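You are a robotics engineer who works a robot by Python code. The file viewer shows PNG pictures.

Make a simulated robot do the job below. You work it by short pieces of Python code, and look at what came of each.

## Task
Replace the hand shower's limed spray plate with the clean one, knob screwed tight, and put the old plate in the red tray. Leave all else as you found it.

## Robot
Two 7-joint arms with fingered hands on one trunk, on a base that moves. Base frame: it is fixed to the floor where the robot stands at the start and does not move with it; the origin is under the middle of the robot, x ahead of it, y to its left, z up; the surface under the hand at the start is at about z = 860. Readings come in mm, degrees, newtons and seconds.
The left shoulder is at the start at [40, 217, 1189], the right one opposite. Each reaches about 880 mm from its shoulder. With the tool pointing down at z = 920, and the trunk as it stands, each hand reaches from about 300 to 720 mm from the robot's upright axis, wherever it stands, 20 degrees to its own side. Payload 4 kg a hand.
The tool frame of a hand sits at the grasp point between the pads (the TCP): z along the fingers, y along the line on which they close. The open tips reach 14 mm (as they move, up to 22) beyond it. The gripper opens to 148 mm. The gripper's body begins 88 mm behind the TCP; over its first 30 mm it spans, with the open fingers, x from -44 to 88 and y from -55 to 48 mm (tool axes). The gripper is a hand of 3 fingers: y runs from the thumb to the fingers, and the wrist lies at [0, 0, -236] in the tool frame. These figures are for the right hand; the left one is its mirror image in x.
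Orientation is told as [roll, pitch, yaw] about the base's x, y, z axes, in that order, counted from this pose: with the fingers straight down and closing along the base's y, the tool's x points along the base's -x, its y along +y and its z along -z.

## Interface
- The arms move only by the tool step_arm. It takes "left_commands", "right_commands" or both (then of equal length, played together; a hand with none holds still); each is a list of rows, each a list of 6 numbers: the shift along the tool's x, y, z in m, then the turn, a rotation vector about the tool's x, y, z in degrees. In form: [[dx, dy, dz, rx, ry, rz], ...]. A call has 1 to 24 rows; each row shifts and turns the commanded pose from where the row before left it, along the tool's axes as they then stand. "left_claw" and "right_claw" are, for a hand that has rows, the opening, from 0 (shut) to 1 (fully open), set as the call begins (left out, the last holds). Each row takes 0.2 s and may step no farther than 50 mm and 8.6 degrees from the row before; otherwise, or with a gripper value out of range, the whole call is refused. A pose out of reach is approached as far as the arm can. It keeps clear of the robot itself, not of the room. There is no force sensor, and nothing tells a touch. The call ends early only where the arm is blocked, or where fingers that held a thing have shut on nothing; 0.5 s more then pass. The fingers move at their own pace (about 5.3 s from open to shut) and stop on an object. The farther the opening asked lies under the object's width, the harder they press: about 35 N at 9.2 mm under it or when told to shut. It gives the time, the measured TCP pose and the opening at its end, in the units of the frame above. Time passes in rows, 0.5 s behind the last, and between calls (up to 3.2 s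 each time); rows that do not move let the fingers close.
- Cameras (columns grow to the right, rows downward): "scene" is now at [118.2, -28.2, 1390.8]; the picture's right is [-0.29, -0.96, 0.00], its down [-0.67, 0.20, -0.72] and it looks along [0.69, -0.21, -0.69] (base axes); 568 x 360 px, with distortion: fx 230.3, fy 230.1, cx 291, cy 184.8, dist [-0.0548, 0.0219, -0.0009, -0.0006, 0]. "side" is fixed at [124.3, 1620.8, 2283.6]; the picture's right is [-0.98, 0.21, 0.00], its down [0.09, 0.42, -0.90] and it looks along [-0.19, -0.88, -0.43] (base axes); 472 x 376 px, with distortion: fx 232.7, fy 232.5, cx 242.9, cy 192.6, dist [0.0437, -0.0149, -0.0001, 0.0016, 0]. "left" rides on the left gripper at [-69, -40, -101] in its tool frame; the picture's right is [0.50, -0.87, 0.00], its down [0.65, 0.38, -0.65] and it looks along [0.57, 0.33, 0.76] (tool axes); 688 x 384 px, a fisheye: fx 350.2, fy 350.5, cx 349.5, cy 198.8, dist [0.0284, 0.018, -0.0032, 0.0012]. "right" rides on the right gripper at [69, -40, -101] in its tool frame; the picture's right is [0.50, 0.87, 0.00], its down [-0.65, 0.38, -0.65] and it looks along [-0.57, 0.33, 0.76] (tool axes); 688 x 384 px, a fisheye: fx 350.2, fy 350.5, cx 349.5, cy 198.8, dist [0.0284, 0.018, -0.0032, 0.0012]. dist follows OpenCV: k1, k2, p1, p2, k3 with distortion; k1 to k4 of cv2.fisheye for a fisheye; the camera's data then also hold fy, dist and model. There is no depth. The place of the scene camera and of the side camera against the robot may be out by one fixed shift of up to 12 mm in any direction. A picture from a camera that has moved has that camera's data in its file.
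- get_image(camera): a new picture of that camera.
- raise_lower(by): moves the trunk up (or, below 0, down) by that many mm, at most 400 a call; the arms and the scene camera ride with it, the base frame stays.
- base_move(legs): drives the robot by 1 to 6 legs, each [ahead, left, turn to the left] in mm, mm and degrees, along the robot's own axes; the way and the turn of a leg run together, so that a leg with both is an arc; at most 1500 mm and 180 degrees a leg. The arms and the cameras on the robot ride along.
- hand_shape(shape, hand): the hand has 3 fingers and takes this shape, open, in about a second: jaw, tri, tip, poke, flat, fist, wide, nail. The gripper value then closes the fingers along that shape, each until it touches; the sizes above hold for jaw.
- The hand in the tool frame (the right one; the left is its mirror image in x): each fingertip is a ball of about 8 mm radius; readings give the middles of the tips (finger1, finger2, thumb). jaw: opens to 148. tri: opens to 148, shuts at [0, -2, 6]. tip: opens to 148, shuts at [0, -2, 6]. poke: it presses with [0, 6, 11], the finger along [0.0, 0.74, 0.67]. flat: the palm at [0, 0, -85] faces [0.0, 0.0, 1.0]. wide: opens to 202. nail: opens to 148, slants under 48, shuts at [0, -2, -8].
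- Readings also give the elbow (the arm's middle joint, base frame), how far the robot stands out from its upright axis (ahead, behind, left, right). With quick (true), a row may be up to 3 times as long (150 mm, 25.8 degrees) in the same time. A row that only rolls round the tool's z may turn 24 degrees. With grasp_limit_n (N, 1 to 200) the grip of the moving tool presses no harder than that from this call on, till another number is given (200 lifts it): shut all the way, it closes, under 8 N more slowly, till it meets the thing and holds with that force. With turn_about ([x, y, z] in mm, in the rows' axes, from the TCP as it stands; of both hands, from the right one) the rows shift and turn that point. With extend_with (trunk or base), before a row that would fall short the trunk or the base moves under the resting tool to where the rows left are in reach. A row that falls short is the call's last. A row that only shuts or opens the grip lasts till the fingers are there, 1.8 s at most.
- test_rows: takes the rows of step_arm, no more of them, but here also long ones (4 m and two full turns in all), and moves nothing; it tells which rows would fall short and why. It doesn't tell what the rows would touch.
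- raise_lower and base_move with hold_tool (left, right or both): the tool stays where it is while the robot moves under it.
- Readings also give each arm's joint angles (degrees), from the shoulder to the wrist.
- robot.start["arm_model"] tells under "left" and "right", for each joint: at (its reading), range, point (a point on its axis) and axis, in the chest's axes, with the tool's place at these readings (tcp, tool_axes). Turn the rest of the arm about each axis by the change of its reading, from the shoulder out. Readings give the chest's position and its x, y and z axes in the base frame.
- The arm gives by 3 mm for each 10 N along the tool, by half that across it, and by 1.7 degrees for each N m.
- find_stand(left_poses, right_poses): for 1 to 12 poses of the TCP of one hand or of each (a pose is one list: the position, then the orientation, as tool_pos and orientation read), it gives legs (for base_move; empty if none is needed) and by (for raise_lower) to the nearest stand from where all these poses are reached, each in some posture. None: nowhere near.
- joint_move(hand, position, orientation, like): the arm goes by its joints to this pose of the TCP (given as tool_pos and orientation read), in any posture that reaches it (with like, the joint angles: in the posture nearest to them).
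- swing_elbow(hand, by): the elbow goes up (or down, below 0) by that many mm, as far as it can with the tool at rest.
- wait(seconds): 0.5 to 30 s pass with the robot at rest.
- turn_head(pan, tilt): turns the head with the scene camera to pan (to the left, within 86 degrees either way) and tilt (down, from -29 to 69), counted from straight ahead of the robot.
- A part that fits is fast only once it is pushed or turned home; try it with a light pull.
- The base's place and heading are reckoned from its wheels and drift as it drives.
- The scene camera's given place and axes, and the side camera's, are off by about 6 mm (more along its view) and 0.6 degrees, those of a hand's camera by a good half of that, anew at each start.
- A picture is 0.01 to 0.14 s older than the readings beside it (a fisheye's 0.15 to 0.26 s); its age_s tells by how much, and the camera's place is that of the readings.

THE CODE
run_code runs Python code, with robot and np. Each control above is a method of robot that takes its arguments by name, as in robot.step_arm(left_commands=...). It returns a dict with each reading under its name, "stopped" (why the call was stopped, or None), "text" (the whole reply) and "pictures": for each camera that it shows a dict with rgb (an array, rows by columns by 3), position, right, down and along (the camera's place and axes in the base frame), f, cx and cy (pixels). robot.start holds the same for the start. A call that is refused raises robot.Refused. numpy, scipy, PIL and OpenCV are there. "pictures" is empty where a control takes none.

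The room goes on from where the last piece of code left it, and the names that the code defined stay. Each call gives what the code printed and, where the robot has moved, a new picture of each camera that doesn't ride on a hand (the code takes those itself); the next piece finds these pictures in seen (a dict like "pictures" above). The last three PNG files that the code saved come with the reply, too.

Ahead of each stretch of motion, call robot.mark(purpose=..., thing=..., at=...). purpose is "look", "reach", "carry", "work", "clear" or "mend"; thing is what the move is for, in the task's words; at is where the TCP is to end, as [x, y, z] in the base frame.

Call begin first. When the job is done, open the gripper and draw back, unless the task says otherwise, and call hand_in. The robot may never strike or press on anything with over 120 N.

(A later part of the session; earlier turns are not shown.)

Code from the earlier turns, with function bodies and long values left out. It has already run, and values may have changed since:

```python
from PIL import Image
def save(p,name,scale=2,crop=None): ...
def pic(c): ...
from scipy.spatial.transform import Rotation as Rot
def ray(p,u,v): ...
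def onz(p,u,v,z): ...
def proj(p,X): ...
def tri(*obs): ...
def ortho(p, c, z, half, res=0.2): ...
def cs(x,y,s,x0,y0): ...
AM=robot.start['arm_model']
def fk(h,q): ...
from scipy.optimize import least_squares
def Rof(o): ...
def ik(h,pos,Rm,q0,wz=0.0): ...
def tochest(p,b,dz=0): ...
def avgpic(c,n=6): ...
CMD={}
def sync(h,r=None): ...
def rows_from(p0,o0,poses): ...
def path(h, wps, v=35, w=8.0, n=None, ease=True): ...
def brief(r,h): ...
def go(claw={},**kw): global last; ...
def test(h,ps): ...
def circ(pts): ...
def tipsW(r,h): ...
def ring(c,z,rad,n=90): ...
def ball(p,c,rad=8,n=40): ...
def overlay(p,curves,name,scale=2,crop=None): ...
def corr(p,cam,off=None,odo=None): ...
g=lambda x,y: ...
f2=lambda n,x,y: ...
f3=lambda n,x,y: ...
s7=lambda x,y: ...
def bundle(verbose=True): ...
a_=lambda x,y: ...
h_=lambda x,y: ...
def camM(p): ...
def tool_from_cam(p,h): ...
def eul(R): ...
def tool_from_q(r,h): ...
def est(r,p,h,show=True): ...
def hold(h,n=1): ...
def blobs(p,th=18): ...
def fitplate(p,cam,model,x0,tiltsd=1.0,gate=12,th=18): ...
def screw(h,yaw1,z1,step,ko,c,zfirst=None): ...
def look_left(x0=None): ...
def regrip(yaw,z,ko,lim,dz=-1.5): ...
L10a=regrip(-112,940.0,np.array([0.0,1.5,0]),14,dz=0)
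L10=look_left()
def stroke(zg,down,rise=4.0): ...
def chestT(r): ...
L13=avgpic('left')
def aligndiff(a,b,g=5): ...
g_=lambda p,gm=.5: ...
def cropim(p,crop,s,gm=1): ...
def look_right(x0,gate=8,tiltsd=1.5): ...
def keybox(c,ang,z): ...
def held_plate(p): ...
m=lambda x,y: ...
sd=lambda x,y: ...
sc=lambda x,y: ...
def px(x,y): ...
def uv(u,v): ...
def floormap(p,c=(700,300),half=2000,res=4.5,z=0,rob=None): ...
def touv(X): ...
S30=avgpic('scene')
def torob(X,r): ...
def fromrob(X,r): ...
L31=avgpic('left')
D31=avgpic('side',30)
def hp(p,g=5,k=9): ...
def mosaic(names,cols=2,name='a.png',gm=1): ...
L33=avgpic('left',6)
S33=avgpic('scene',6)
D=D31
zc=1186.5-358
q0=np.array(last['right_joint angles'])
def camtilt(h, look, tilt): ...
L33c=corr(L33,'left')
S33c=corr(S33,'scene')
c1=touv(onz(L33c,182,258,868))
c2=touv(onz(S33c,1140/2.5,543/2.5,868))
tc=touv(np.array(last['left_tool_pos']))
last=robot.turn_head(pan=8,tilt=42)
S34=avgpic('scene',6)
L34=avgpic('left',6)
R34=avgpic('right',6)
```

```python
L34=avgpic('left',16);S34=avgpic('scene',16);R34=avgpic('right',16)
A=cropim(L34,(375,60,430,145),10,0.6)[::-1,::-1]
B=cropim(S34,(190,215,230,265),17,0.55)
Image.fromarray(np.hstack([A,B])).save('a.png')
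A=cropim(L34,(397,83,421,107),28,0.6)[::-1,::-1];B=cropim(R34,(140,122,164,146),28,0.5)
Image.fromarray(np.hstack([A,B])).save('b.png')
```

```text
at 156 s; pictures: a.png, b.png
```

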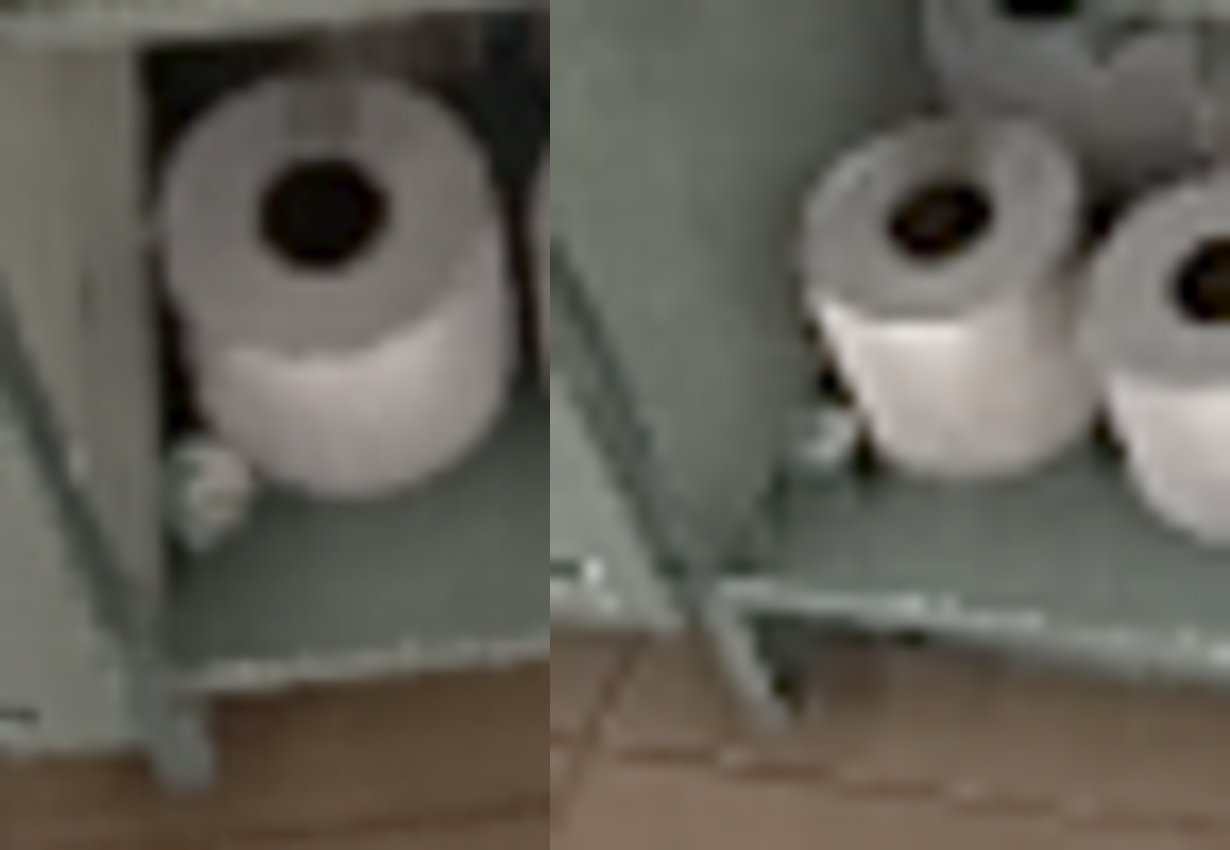

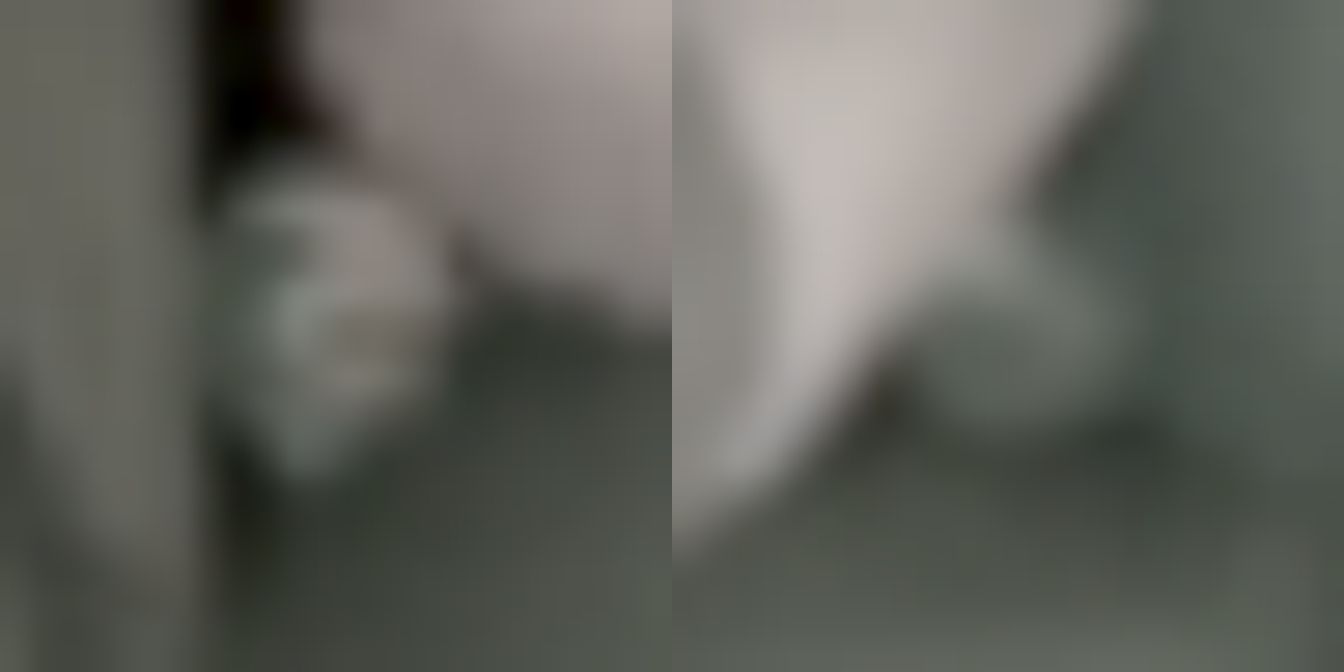

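```python
L34c=corr(L34,'left');S34c=corr(S34,'scene');R34c=corr(R34,'right')
def T_(n,*o):
    X,e=tri(*o);print(n,touv(X).round(1),e);return X
K=T_('knob',(L34c,408.7,95.3),(S34c,205.7,240.2),(R34c,151.9,133.3))
T_('roll1',(L34c,397.2,123.2),(S34c,212.4,227.3))
T_('roll2',(L34c,358.5,123.5),(S34c,229.2,230.2),(R34c,139,101.5))
T_('roll3',(L34c,322,131),(S34c,247.5,231.5))
T_('leg',(L34c,411.5,65.5),(S34c,202.6,257))
T_('shelfFL',(L34c,413,76.7),(S34c,199.5,249.2))
T_('shelfFR',(L34c,270,95),(S34c,270,258))
T_('upperFL',(L34c,436,143.5),(S34c,187,208))
T_('upperFR',(L34c,244,164),(S34c,266,216))
T_('legR',(L34c,273,84.5),(S34c,272.5,266.5))
T_('stud',(L34c,410,376),(S34c,194,118))
Image.fromarray(cropim(L34,(220,50,500,290),5,0.55)[::-1,::-1]).save('a.png')
Image.fromarray(cropim(S34,(150,150,290,280),9,0.5)).save('b.png')
Image.fromarray(cropim(R34,(80,0,230,170),7,0.5)).save('c.png')
```

```text
knob [535.   86.  114.4] [2.3, 1.7, 2.9]
roll1 [588.7  38.8 196.8] [1.5, 1.5]
roll2 [575.7 -80.9 202.1] [0.7, 2.6, 3.2]
roll3 [ 591.8 -196.1  196.8] [0.7, 0.7]
leg [483.  118.1 -15.6] [0.6, 0.6]
shelfFL [479.6 106.8  93.1] [2.6, 2.6]
shelfFR [ 488.3 -359.8   95.9] [2.0, 2.0]
upperFL [525.2 109.8 433.8] [2.8, 2.8]
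upperFR [ 502.3 -356.3  477.2] [3.2, 3.2]
legR [ 491.6 -370.5  -10.8] [4.0, 4.0]
stud [658.8 -13.3 928.5] [4.0, 4.0]
at 156 s; pictures: a.png, b.png, c.png
```

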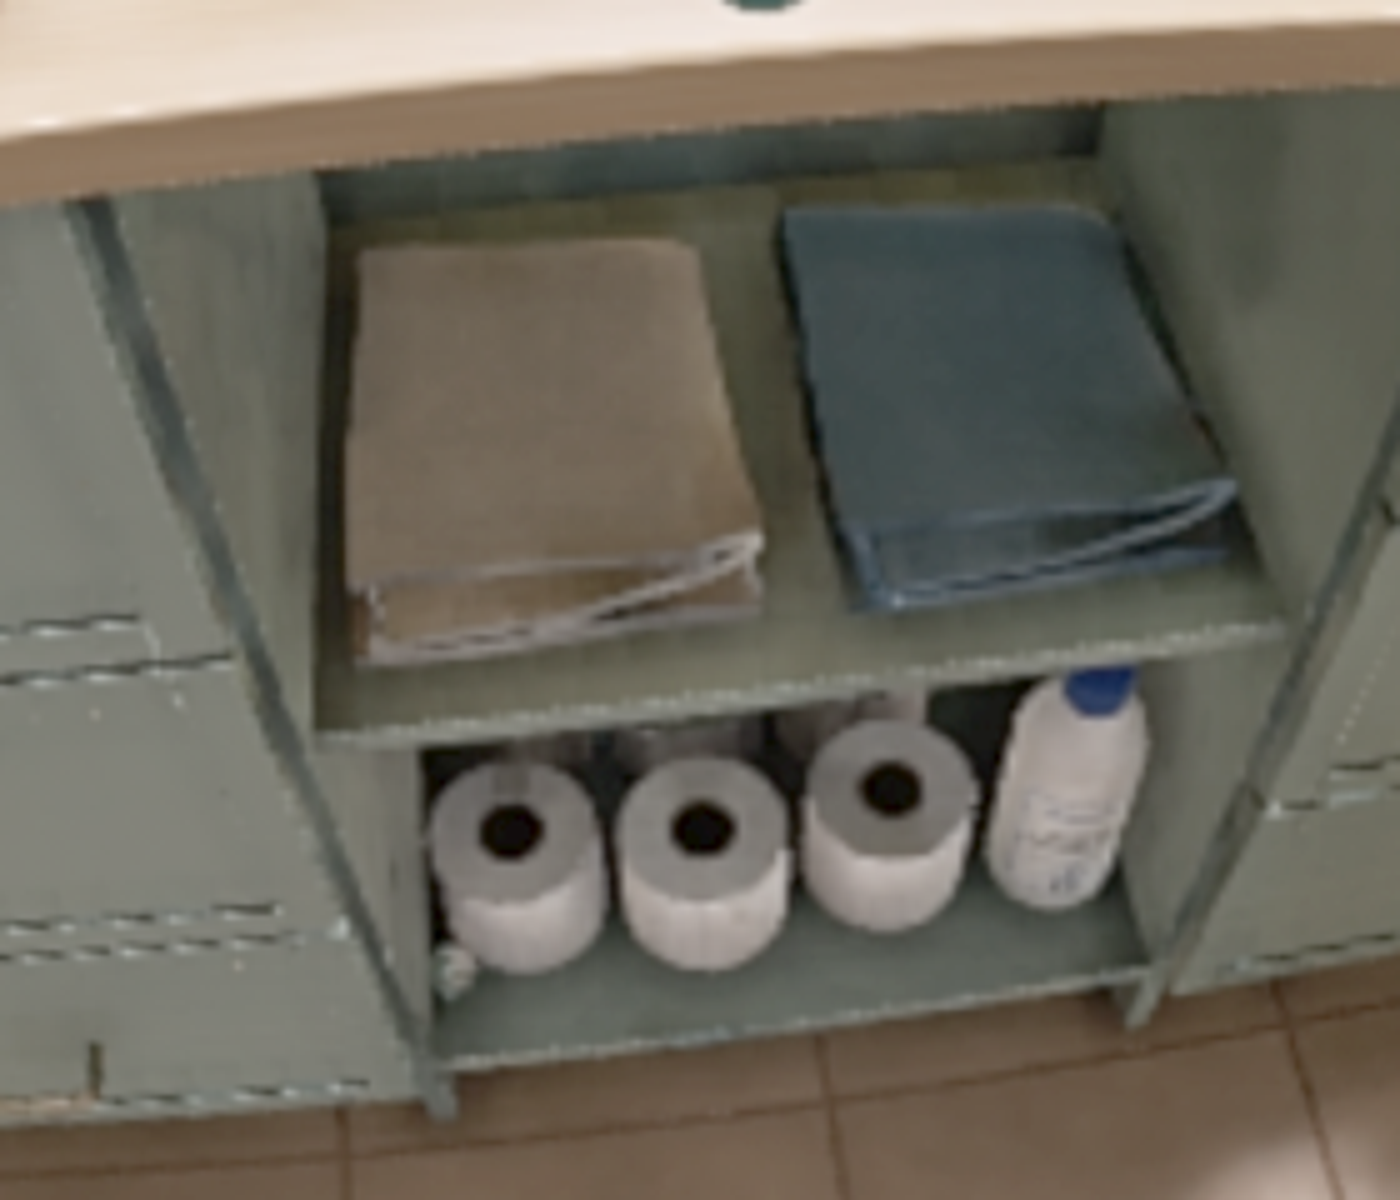

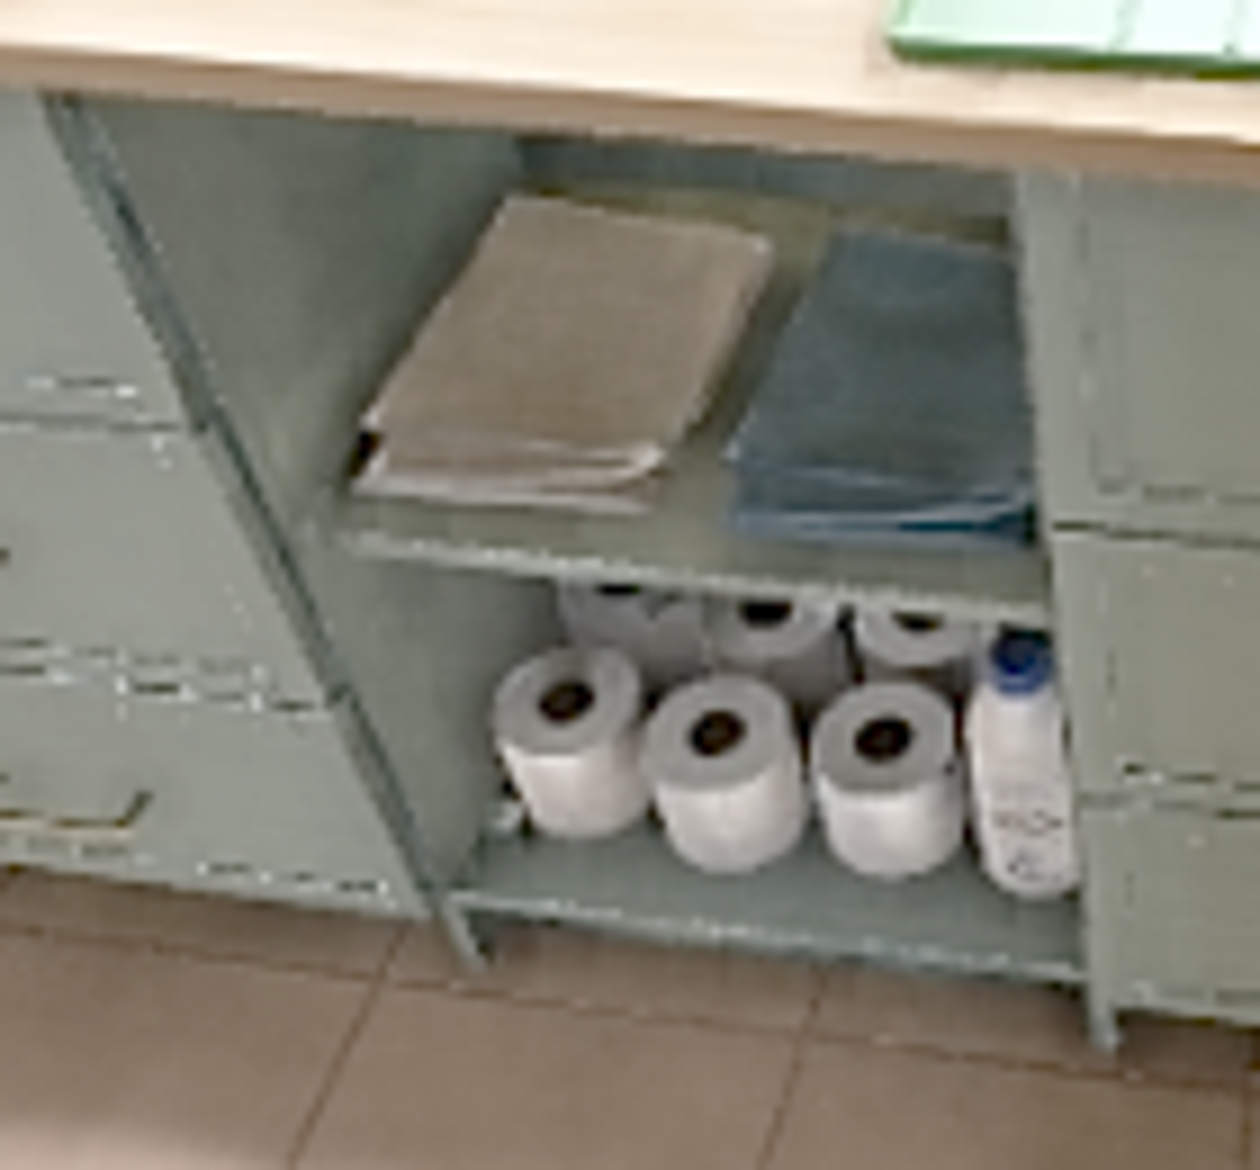

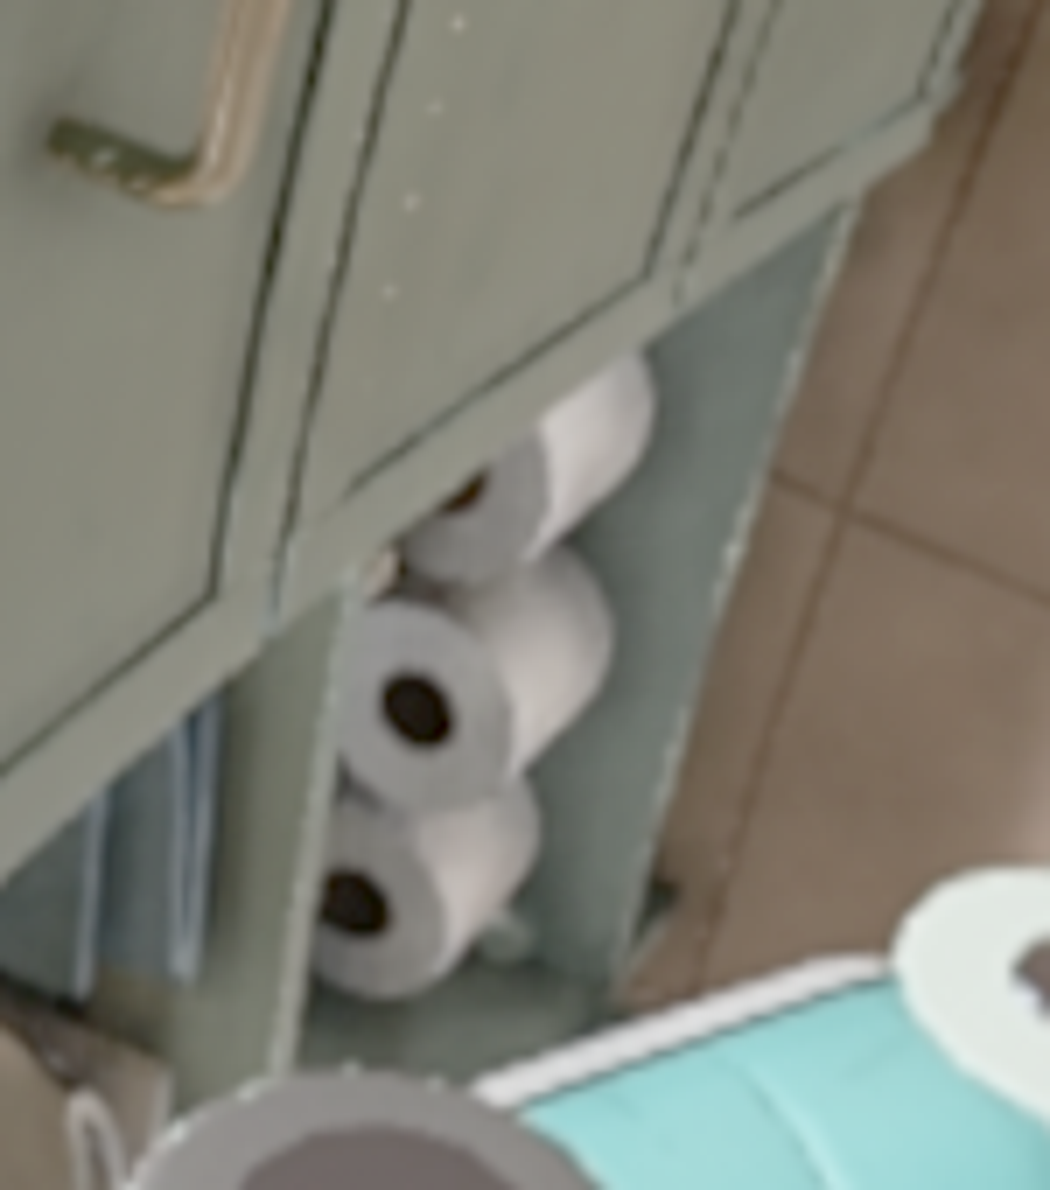

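```python
sync('left');sync('right')
# finger geometry from left camera pictures (thumb at tool azimuth 270, picture right)
def tool_ray(p,h,u_,v_):
    q=corr(p,h);o,d=ray(q,u_,v_);t,R=tool_from_cam(p,h)
    return R.T@(o-t),R.T@d
def onx(p,u_,v_,x):
    o,d=tool_ray(p,'left',u_,v_);return o+d*(x-o[0])/d[0]
for n,p,pts in (('L10a',L10a,[(564,190),(457,147),(424,137)]),('L10',L10,[(528,196),(425,160),(395,148)]),('L31',L31,[(577,185),(470,142),(441,136)]),('L34',L34,[(608,186),(583,97),(566,82)]),('L13',L13,[(476,210),(386,173),(362,162)])):
    print(n,[onx(p,*pts[0],-11).round(1),onx(p,*pts[1],-9).round(1),onx(p,*pts[2],0).round(1)])
print('cap radius',np.linalg.norm(onx(L31,538,195,-11)-onx(L31,618,190,-11))/2,np.linalg.norm(onx(L31,445,153,-9)-onx(L31,498,137,-9))/2)
print('prox',onx(L31,578,380,0))
test('right',path('right',[(CMD['right'][0]+[0,0,358],CMD['right'][1])]))
# left pre-pose relative to the planned stand
STAND={'robot x, y, heading':[*uv(90,-330),-20-19.8]}
Xpre=np.r_[uv(370,-45,260)[:2] if False else uv(370,-45),260]
Xrel=torob(Xpre,STAND);print(Xrel)
hd=last['robot x, y, heading'][2]
Rpre=camtilt('left',hd+60,20);opre=eul(Rpre);print(opre,CMD['left'])
Xnow=fromrob(Xrel,last)
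ps=path('left',[(Xnow+[0,0,358],opre)],v=45);print(len(ps));test('left',ps)
```

```text
L10a [array([-11. , -56.6, -48.5]), array([ -9. , -39.4, -17.7]), array([  0. , -30.4,   7.6])]
L10 [array([-11. , -49.2, -46.1]), array([ -9. , -29.7, -17.4]), array([  0. , -19.2,   8.8])]
L31 [array([-11. , -59.6, -48.7]), array([ -9. , -43.2, -18. ]), array([  0. , -36.1,   3.8])]
L34 [array([-11. , -65.1, -52.2]), array([ -9. , -77.9, -19.5]), array([  0. , -84. ,   3.8])]
L13 [array([-11. , -37.7, -44.2]), array([ -9. , -17.5, -15.6]), array([ 0. , -5.6,  9.4])]
cap radius 8.350162801281794 7.652749682176083
prox [  0.   -45.58 -81.86]
right hand would fall short: row 12 (row 12: joint 3, 6 at its end (1 is at the shoulder); short by 13.0 mm and 0.0 degrees; the last pose is in reach with the trunk moved by 100.0 mm; with extend_with the robot looks for a place from which the rows are in reach)
right fingertips at the last pose, as now bent (base frame): [[-80.0, -731.0, 1337.0], [-63.0, -676.0, 1338.0], [-23.0, -718.0, 1338.0]]
[165.75 363.62 260.  ]
[  10.31   17.23 -107.73] (array([ 107.4,  -98.5, 1050.3]), array([   0.1,   -0.2, -176.8]))
14
left hand would fall short: row 9, 10, 11, 12, 13, 14 (row 9: joint 5, 7 at its end (1 is at the shoulder); short by 7.0 mm and 1.0 degrees; another posture of the arm reaches the last pose; with extend_with the robot looks for a place from which the rows are in reach)
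left fingertips at the last pose, as now bent (base frame): [[-256.0, -233.0, 597.0], [-215.0, -105.0, 639.0], [-348.0, -125.0, 597.0]]
at 156 s; pictures: scene, side
```

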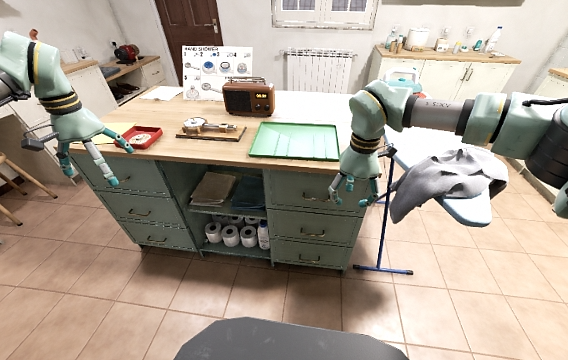

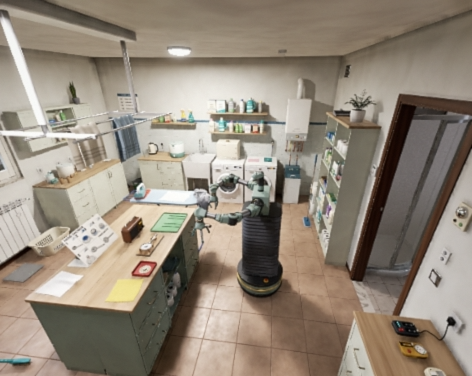

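```python
def swivel(h,pts):
    s,e,w=pts[1],pts[3],pts[5];n=(w-s)/np.linalg.norm(w-s);d=(e-s)-n*((e-s)@n);return d/np.linalg.norm(d),n
def ik2(h,pos,Rm,edir,q0,lim=True):
    lo,hi=np.array(AM[h]['range']).T
    if not lim: lo=lo.copy();hi=hi.copy();lo[[4,6]]=-400;hi[[4,6]]=400
    def f(q):
        p,R,pts=fk(h,q);d,n=swivel(h,pts);e=np.array(edir,float);e=e-n*(e@n);e/=np.linalg.norm(e)
        return np.r_[(p-pos),300*Rot.from_matrix(R@Rm.T).as_rotvec(),10*(d-e)]
    s=least_squares(f,np.clip(q0,lo+.1,hi-.1),bounds=(lo,hi))
    return s.x,np.linalg.norm(s.fun[:6])
def az(a): return np.array([np.cos(np.radians(a)),np.sin(np.radians(a)),0])
Kuv=np.array([536,87,114.])
STAND={'robot x, y, heading':[*uv(80,-335),-20-19.8]}
CH=np.array([6,0,zc])
def U3(p): return np.r_[uv(p[0],p[1]),p[2]]
def show(tcp_uv,a_uv,tilt,ea,roll=0):
    X=torob(U3(tcp_uv),STAND);Rm=camtilt('left',a_uv+20,tilt)@Rot.from_euler('z',roll,degrees=True).as_matrix()
    for sg in (1,-1):
        best=None
        for j5 in (-120,0,120):
            q,e=ik2('left',X-CH,Rm,az(ea),np.array([0,35,-40,50,j5,sg*60,0.]),False)
            if e<1 and q[5]*sg>0: best=q;break
        if best is None: print('  none',sg);continue
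        q=best;q[[4,6]]=(q[[4,6]]+180)%360-180
        pts=fk('left',q)[2]+CH
        print(tcp_uv,a_uv,tilt,'ea',ea,q.round(),'elbow',touv(fromrob(pts[3],STAND)).round(),'wrist',touv(fromrob(pts[5],STAND)).round(),'cam_r',(X+Rm@[-69,-40,-101]).round())
for ea in (110,140,170):
    show([410,-25,250],42,20,ea)
    show([500,51,160],45,45,ea)
    show(Kuv,45,50,ea)
    print()
```

```text
[410, -25, 250] 42 20 ea 110 [  -9.   60.  -52.  116.  164.   87. -140.] elbow [283. 145. 624.] wrist [350. -79. 472.] cam_r [153. 308. 318.]
[410, -25, 250] 42 20 ea 110 [ -9.  60. -52. 116.  34. -87.  91.] elbow [283. 145. 624.] wrist [350. -79. 471.] cam_r [153. 308. 318.]
[500, 51, 160] 45 45 ea 110 [   2.   45.  -63.   77.  144.   80. -125.] elbow [297.  73. 553.] wrist [382. -67. 327.] cam_r [209. 391. 175.]
[500, 51, 160] 45 45 ea 110 [  2.  45. -63.  77.   9. -80. 101.] elbow [297.  73. 553.] wrist [382. -67. 327.] cam_r [209. 391. 175.]
[536.  87. 114.] 45 50 ea 110 [   8.   36.  -67.   48.  143.   63. -111.] elbow [310.  15. 521.] wrist [409. -41. 266.] cam_r [230. 436. 118.]
[536.  87. 114.] 45 50 ea 110 [  8.  36. -67.  48.  -3. -63. 103.] elbow [310.  15. 521.] wrist [408. -41. 265.] cam_r [230. 436. 118.]

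[410, -25, 250] 42 20 ea 140 [ -28.   43.  -18.  116.  159.   91. -168.] elbow [180. 118. 574.] wrist [350. -79. 472.] cam_r [153. 308. 318.]
[410, -25, 250] 42 20 ea 140 [-28.  43. -18. 116.  33. -91.  67.] elbow [180. 118. 574.] wrist [350. -79. 471.] cam_r [153. 308. 318.]
[500, 51, 160] 45 45 ea 140 [ -12.   35.  -30.   77.  135.   72. -142.] elbow [222.  53. 522.] wrist [382. -67. 327.] cam_r [209. 391. 175.]
[500, 51, 160] 45 45 ea 140 [-12.  35. -30.  77.  -5. -72.  77.] elbow [222.  53. 522.] wrist [382. -67. 327.] cam_r [209. 391. 175.]
[536.  87. 114.] 45 50 ea 140 [  -1.   30.  -36.   48.  130.   56. -124.] elbow [267.   3. 502.] wrist [409. -41. 266.] cam_r [230. 436. 118.]
[536.  87. 114.] 45 50 ea 140 [ -1.  30. -36.  48. -21. -56.  86.] elbow [267.   3. 502.] wrist [408. -41. 265.] cam_r [230. 436. 118.]

[410, -25, 250] 42 20 ea 170 [-31.  23.   2. 116. 154.  93. 165.] elbow [103.  40. 525.] wrist [350. -79. 472.] cam_r [153. 308. 318.]
[410, -25, 250] 42 20 ea 170 [-31.  23.   2. 116.  30. -94.  41.] elbow [103.  40. 525.] wrist [350. -79. 471.] cam_r [153. 308. 318.]
[500, 51, 160] 45 45 ea 170 [ -17.   20.   -4.   77.  130.   60. -159.] elbow [166.  -4. 492.] wrist [382. -67. 327.] cam_r [209. 391. 175.]
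[500, 51, 160] 45 45 ea 170 [-17.  20.  -4.  77. -18. -60.  53.] elbow [166.  -4. 492.] wrist [382. -67. 327.] cam_r [209. 391. 175.]
[536.  87. 114.] 45 50 ea 170 [  -5.   20.   -8.   48.  118.   45. -134.] elbow [235. -29. 484.] wrist [409. -41. 266.] cam_r [230. 436. 118.]
[536.  87. 114.] 45 50 ea 170 [ -5.  20.  -8.  48. -39. -45.  69.] elbow [235. -29. 484.] wrist [408. -41. 265.] cam_r [230. 436. 118.]
at 156 s; pictures: none, as the robot has not moved
```

```python
HS=-58
STAND={'robot x, y, heading':[*uv(30,-225),HS-19.8]}
def show(tcp_uv,a_uv,tilt,ea,roll=0):
    X=torob(U3(tcp_uv),STAND);Rm=camtilt('left',a_uv-HS,tilt)@Rot.from_euler('z',roll,degrees=True).as_matrix();res={}
    for sg in (1,-1):
        best=None
        for j5 in (-120,0,120):
            q,e=ik2('left',X-CH,Rm,az(ea),np.array([0,35,-20,50,j5,sg*60,0.]),False)
            if e<1 and q[5]*sg>0: best=q;break
        if best is None: print('  none',sg);continue
        q=best;q[[4,6]]=(q[[4,6]]+180)%360-180;res[sg]=q
        pts=fk('left',q)[2]+CH
        print(tcp_uv,a_uv,tilt,'ea',ea,q.round(),'elbow',touv(fromrob(pts[3],STAND)).round(),'wrist_r',pts[5].round(),'cam_r',(X+Rm@[-69,-40,-101]).round())
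    return X,Rm,res
for ea in (160,180):
    Xp,Rp,res=show([415,-15,235],40,22,ea)
    show([500,51,160],45,45,ea)
    show(Kuv,45,50,ea);show(Kuv,45,62,ea);show(Kuv,45,35,ea)
    print()
q0=np.array(last['left_joint angles'])
for sg in (1,-1):
    q1=res[sg];p0=fk('left',q0)[0];p1=fk('left',q1)[0];print(sg)
    for t in np.linspace(0,1,9):
        p_,R_,pts=fk('left',q0+(q1-q0)*t);n=(p1-p0)/np.linalg.norm(p1-p0);d=(p_-p0)-n*((p_-p0)@n)
        print((p_+CH).round(),np.linalg.norm(d).round(),R_[:,2].round(2),(pts[3]+CH).round())
```

```text
[415, -15, 235] 40 22 ea 160 [ -52.   27.    3.  116.  154.   86. -148.] elbow [251. 144. 603.] wrist_r [ 38. 350. 454.] cam_r [ 41. 327. 299.]
[415, -15, 235] 40 22 ea 160 [-52.  27.   3. 116.  23. -86.  82.] elbow [251. 144. 603.] wrist_r [ 38. 350. 454.] cam_r [ 41. 327. 299.]
[500, 51, 160] 45 45 ea 160 [ -35.   26.   -5.   82.  135.   80. -131.] elbow [281.  79. 542.] wrist_r [ 53. 383. 327.] cam_r [ 44. 420. 175.]
[500, 51, 160] 45 45 ea 160 [-35.  26.  -5.  82.   1. -80.  95.] elbow [281.  79. 542.] wrist_r [ 53. 383. 327.] cam_r [ 44. 420. 175.]
[536.  87. 114.] 45 50 ea 160 [ -25.   26.   -9.   55.  133.   66. -116.] elbow [307.  32. 516.] wrist_r [ 44. 419. 266.] cam_r [ 32. 469. 118.]
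[536.  87. 114.] 45 50 ea 160 [-25.  26.  -9.  55. -11. -66.  99.] elbow [307.  32. 515.] wrist_r [ 44. 419. 265.] cam_r [ 32. 469. 118.]
[536.  87. 114.] 45 62 ea 160 [ -15.   21.  -14.   37.  118.   72. -105.] elbow [307. -26. 490.] wrist_r [ 50. 392. 225.] cam_r [ 32. 471.  91.]
[536.  87. 114.] 45 62 ea 160 [-15.  21. -14.  37. -23. -72. 114.] elbow [307. -27. 490.] wrist_r [ 50. 392. 225.] cam_r [ 32. 471.  91.]
[536.  87. 114.] 45 35 ea 160 [ -32.   30.   -3.   65.  157.   55. -128.] elbow [317.  72. 545.] wrist_r [ 34. 463. 307.] cam_r [ 31. 474. 151.]
[536.  87. 114.] 45 35 ea 160 [-32.  30.  -3.  65.   6. -55.  81.] elbow [317.  72. 544.] wrist_r [ 34. 463. 307.] cam_r [ 31. 474. 151.]

[415, -15, 235] 40 22 ea 180 [ -50.   13.   15.  116.  153.   85. -166.] elbow [180. 115. 576.] wrist_r [ 38. 350. 454.] cam_r [ 41. 327. 299.]
[415, -15, 235] 40 22 ea 180 [-49.  13.  15. 116.  22. -85.  63.] elbow [180. 115. 576.] wrist_r [ 38. 350. 454.] cam_r [ 41. 327. 299.]
[500, 51, 160] 45 45 ea 180 [ -35.   15.   10.   82.  130.   73. -142.] elbow [228.  58. 523.] wrist_r [ 53. 383. 327.] cam_r [ 44. 420. 175.]
[500, 51, 160] 45 45 ea 180 [-35.  15.  10.  82.  -9. -73.  79.] elbow [228.  58. 523.] wrist_r [ 53. 383. 327.] cam_r [ 44. 420. 175.]
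[536.  87. 114.] 45 50 ea 180 [ -25.   18.    8.   55.  125.   59. -125.] elbow [272.  18. 502.] wrist_r [ 44. 419. 266.] cam_r [ 32. 469. 118.]
[536.  87. 114.] 45 50 ea 180 [-25.  18.   8.  55. -23. -59.  87.] elbow [272.  18. 502.] wrist_r [ 44. 419. 265.] cam_r [ 32. 469. 118.]
[536.  87. 114.] 45 62 ea 180 [ -16.   16.    4.   37.  105.   65. -109.] elbow [285. -35. 483.] wrist_r [ 50. 392. 225.] cam_r [ 32. 471.  91.]
[536.  87. 114.] 45 62 ea 180 [-16.  16.   4.  37. -40. -65. 107.] elbow [286. -35. 483.] wrist_r [ 50. 392. 225.] cam_r [ 32. 471.  91.]
[536.  87. 114.] 45 35 ea 180 [ -31.   22.   13.   65.  153.   52. -143.] elbow [279.  56. 525.] wrist_r [ 34. 463. 307.] cam_r [ 31. 474. 151.]
[536.  87. 114.] 45 35 ea 180 [-31.  22.  13.  65.   1. -52.  65.] elbow [279.  56. 525.] wrist_r [ 34. 463. 307.] cam_r [ 31. 474. 151.]

1
[497. 543. 698.] 0.0 [ 0.01 -0.   -1.  ] [220. 532. 883.]
[481. 323. 660.] 212.0 [-0.23 -0.58 -0.78] [262. 509. 826.]
[425. 183. 714.] 355.0 [-0.49 -0.86 -0.12] [278. 484. 748.]
[412. 178. 799.] 386.0 [-0.41 -0.65  0.64] [260. 457. 661.]
[455. 284. 802.] 282.0 [ 0.01 -0.05  1.  ] [206. 428. 580.]
[474. 419. 668.] 117.0 [0.43 0.57 0.7 ] [120. 399. 521.]
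[393. 500. 458.] 98.0 [0.49 0.87 0.01] [ 12. 369. 497.]
[217. 496. 291.] 99.0 [ 0.23  0.75 -0.62] [-104.  339.  515.]
[ 26. 438. 235.] 0.0 [-0.05  0.37 -0.93] [-209.  307.  576.]
-1
[497. 543. 698.] 0.0 [ 0.01 -0.   -1.  ] [220. 532. 883.]
[571. 399. 618.] 179.0 [ 0.15 -0.26 -0.95] [262. 509. 826.]
[595. 236. 570.] 340.0 [ 0.23 -0.64 -0.73] [278. 484. 748.]
[596. 125. 569.] 440.0 [ 0.37 -0.87 -0.33] [260. 457. 661.]
[604. 116. 567.] 453.0 [ 0.65 -0.76 -0.  ] [206. 428. 580.]
[592. 195. 499.] 393.0 [ 0.92 -0.38 -0.01] [120. 399. 521.]
[497. 307. 370.] 306.0 [ 0.93  0.05 -0.37] [ 12. 369. 497.]
[292. 395. 254.] 188.0 [ 0.55  0.32 -0.77] [-104.  339.  515.]
[ 26. 438. 235.] 0.0 [-0.05  0.37 -0.93] [-209.  307.  576.]
at 156 s; pictures: none, as the robot has not moved
```

```python
robot.mark(purpose='mend',thing='knob',at=[float(x) for x in U3([415,-15,235])])
last=robot.raise_lower(by=-358);print(last['stopped'],last['chest position'],last['time'])
hd=last['robot x, y, heading'][2]
Xn=fromrob(Xp,last);on=eul(Rot.from_euler('z',hd,degrees=True).as_matrix()@Rp);print(Xn,on)
try:
    last=robot.joint_move(hand='left',position=[float(x) for x in Xn],orientation=[float(x) for x in on],like=[-50.,18,11,116,22,-85,70])
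    print(last['text'])
except robot.Refused as e:
    print('refused',e)
```

```text
None [-542.7, -446.9, 831.2] 161.2
[-381.32  -39.14  235.  ] [ 11.42  18.93 -69.39]
time: 169.6
left_tool_pos: [-381.5, -39.1, 235.9]
left_orientation: [11.5, 19.1, -69.5]
left_opening: 147.3
left_shape: jaw
left_fingertips: [[-71.2, 40.3, 5.8], [70.6, 40.6, 6.4], [-0.5, -81.3, 6.2]]
left_joint angles: [-50.9, 16.2, 11.9, 115.7, 21.7, -83.5, 67.0]
left_elbow: [-637.4, -72.4, 591.1]
right_tool_pos: [-54.9, -706.4, 630.1]
right_orientation: [-0.3, -0.7, 72.2]
right_opening: 49.8
right_shape: jaw
right_fingertips: [[28.9, 16.9, 5.2], [-27.9, 16.7, 5.5], [0.2, -32.9, 6.4]]
right_joint angles: [102.7, 20.0, -104.5, 83.4, -106.2, 96.8, 30.0]
right_elbow: [-285.7, -869.2, 899.0]
trunk travel left (down, up): [0.0, 505.0]
robot x, y, heading: [-550.6, -443.8, -19.3]
stands out: [621.0, 278.0, 528.0, 387.0]
chest position: [-543.7, -446.7, 831.2]
chest axes: [[0.9438, -0.3304, -0.0023], [0.3304, 0.9438, -0.0007], [0.0024, -0.0002, 1.0]]
head pan, tilt: [8.1, 42.0]
at 170 s; pictures: scene, side
```

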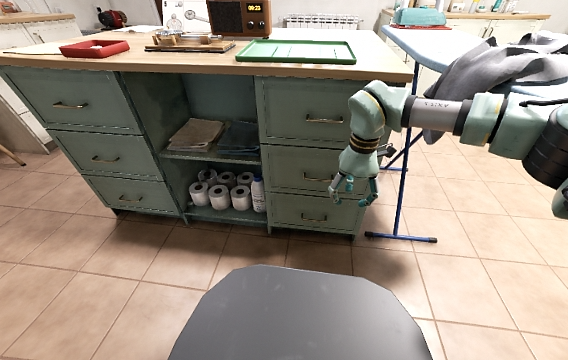

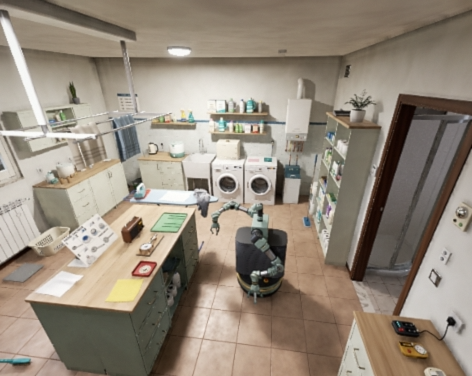

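```python
def arc_leg(r,u_,v_,h_uv):
    b=r['robot x, y, heading'];th=h_uv-19.8-b[2];disp=torob(np.r_[uv(u_,v_),0],r)
    d=Rot.from_euler('z',-th/2,degrees=True).apply(disp)/np.sinc(np.radians(th/2)/np.pi)
    return [float(d[0]),float(d[1]),float(th)]
def arc_sim(r,leg,t):
    b=r['robot x, y, heading'];th=leg[2]*t
    disp=Rot.from_euler('z',th/2,degrees=True).apply([leg[0]*t,leg[1]*t,0])*np.sinc(np.radians(th/2)/np.pi)
    X=fromrob(disp,r);return {'robot x, y, heading':[X[0],X[1],b[2]+th]}
leg=arc_leg(last,30,-225,HS);print(leg)
Rl=Rof(last['left_orientation'])
pts={k:torob(last[k],last) for k in('right_tool_pos','right_elbow','left_tool_pos','left_elbow')}
for i,t in enumerate(last['left_fingertips']): pts['tip%d'%i]=torob(np.array(last['left_tool_pos'])+Rl@t,last)
for t in (0,.25,.5,.75,.9,1):
    s=arc_sim(last,leg,t);print(t,{k:touv(fromrob(v,s)).round().tolist() for k,v in pts.items()})
S35=avgpic('scene',12);r35=last
Image.fromarray(cropim(S35,(160,150,280,240),11,0.5)).save('a.png')
```

```text
[173.80069096266374, 547.0288356076021, -58.5]
0 {'right_tool_pos': [188.0, -683.0, 630.0], 'right_elbow': [26.0, -915.0, 899.0], 'left_tool_pos': [-346.0, -166.0, 236.0], 'left_elbow': [-575.0, -284.0, 591.0], 'tip0': [-271.0, -192.0, 215.0], 'tip1': [-357.0, -89.0, 261.0], 'tip2': [-410.0, -212.0, 215.0]}
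0.25 {'right_tool_pos': [209.0, -691.0, 630.0], 'right_elbow': [-6.0, -874.0, 899.0], 'left_tool_pos': [-177.0, -56.0, 236.0], 'left_elbow': [-429.0, -112.0, 591.0], 'tip0': [-110.0, -99.0, 215.0], 'tip1': [-168.0, 22.0, 261.0], 'tip2': [-250.0, -83.0, 215.0]}
0.5 {'right_tool_pos': [228.0, -703.0, 630.0], 'right_elbow': [-27.0, -826.0, 899.0], 'left_tool_pos': [15.0, 9.0, 236.0], 'left_elbow': [-243.0, 18.0, 591.0], 'tip0': [68.0, -50.0, 215.0], 'tip1': [43.0, 82.0, 261.0], 'tip2': [-63.0, 0.0, 215.0]}
0.75 {'right_tool_pos': [243.0, -720.0, 630.0], 'right_elbow': [-35.0, -775.0, 899.0], 'left_tool_pos': [217.0, 23.0, 236.0], 'left_elbow': [-31.0, 97.0, 591.0], 'tip0': [253.0, -48.0, 215.0], 'tip1': [262.0, 86.0, 261.0], 'tip2': [139.0, 34.0, 215.0]}
0.9 {'right_tool_pos': [249.0, -732.0, 630.0], 'right_elbow': [-33.0, -743.0, 899.0], 'left_tool_pos': [337.0, 6.0, 236.0], 'left_elbow': [104.0, 117.0, 591.0], 'tip0': [362.0, -69.0, 215.0], 'tip1': [391.0, 62.0, 261.0], 'tip2': [262.0, 30.0, 215.0]}
1 {'right_tool_pos': [253.0, -740.0, 630.0], 'right_elbow': [-29.0, -723.0, 899.0], 'left_tool_pos': [415.0, -15.0, 236.0], 'left_elbow': [194.0, 119.0, 591.0], 'tip0': [432.0, -92.0, 215.0], 'tip1': [475.0, 35.0, 261.0], 'tip2': [343.0, 16.0, 215.0]}
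at 170 s; pictures: a.png
```

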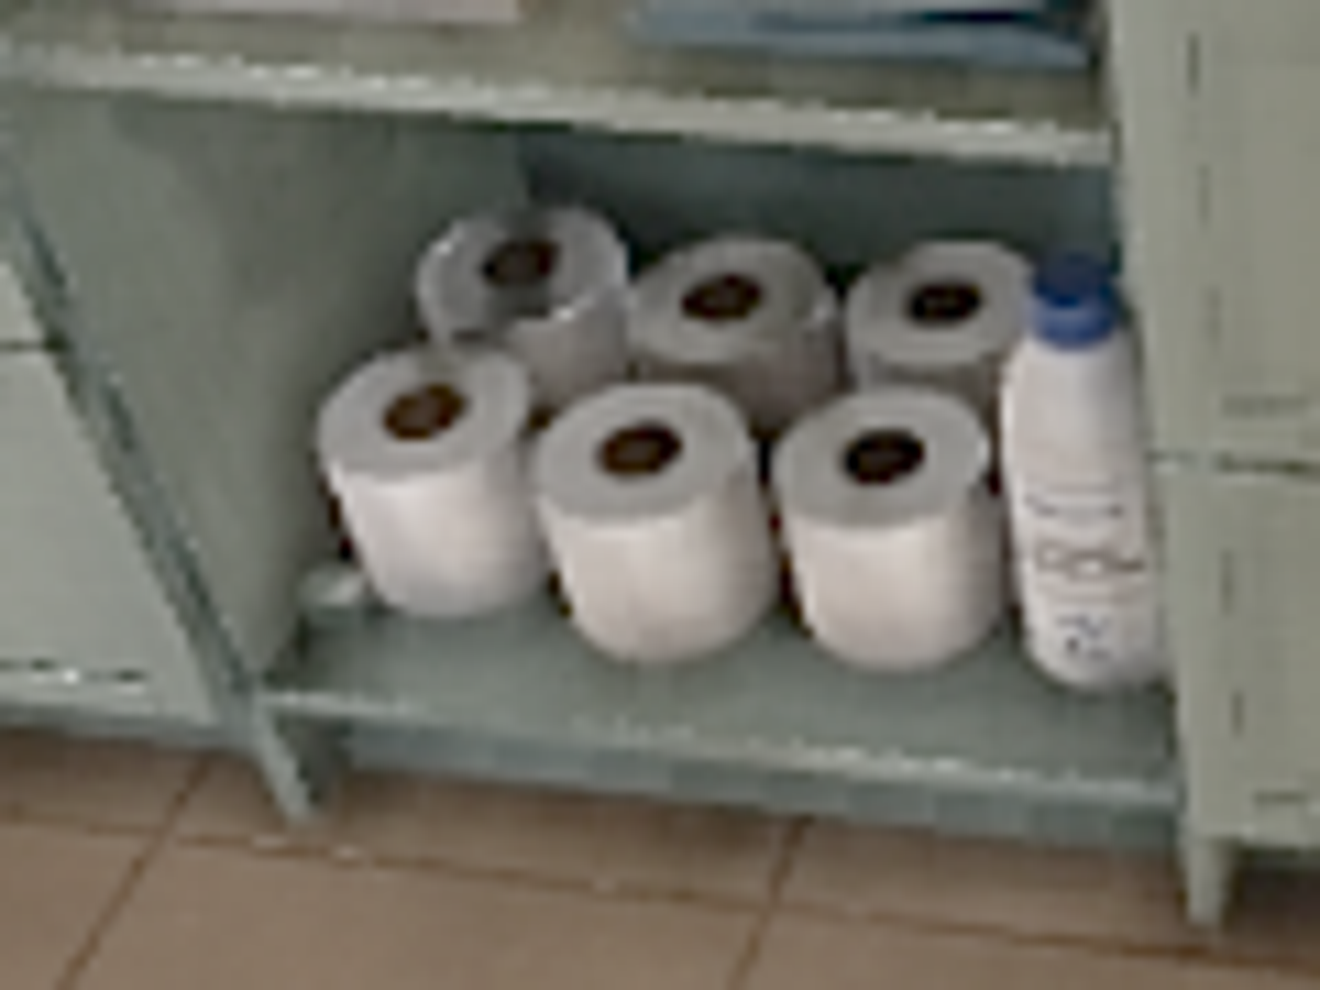

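```python
last=robot.base_move(legs=[leg]);print(last['text']);r36=last
sync('left');sync('right')
L36=avgpic('left',16);L36c=corr(L36,'left')
Image.fromarray(cropim(L36,(0,0,688,384),2,0.7)[::-1,::-1]).save('a.png')
q=proj(L36c,U3(Kuv))[0];print(q)
c=(int(q[0])-70,int(q[1])-50,int(q[0])+70,int(q[1])+50);print(c)
Image.fromarray(cropim(L36,c,10,0.7)[::-1,::-1]).save('b.png')
R36=avgpic('right',8);save(g_(R36,.7),'c.png',2)
```

```text
time: 173.0
left_tool_pos: [402.6, -157.7, 234.0]
left_orientation: [11.4, 19.1, -128.5]
left_opening: 147.3
left_shape: jaw
left_fingertips: [[-71.2, 40.3, 5.8], [70.6, 40.6, 6.4], [-0.5, -81.3, 6.2]]
left_joint angles: [-50.8, 16.2, 11.9, 115.6, 21.6, -83.4, 66.9]
left_elbow: [245.2, 48.5, 587.7]
right_tool_pos: [-2.7, -780.7, 629.5]
right_orientation: [-0.2, -0.8, 13.2]
right_opening: 49.8
right_shape: jaw
right_fingertips: [[28.9, 16.9, 5.2], [-27.9, 16.7, 5.5], [0.2, -32.9, 6.4]]
right_joint angles: [102.7, 20.1, -104.5, 83.4, -106.2, 96.8, 30.0]
right_elbow: [-260.4, -667.3, 903.8]
trunk travel left (down, up): [-1.0, 505.0]
robot x, y, heading: [-30.3, -227.1, -78.1]
stands out: [621.0, 278.0, 527.0, 388.0]
chest position: [-30.0, -229.5, 829.8]
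chest axes: [[0.2026, -0.9793, -0.0023], [0.9793, 0.2026, -0.0001], [0.0006, -0.0022, 1.0]]
head pan, tilt: [8.1, 42.0]
cut short: leg 1
[359.55 142.22]
(289, 92, 429, 192)
at 173 s; pictures: scene, side, a.png, b.png, c.png
```

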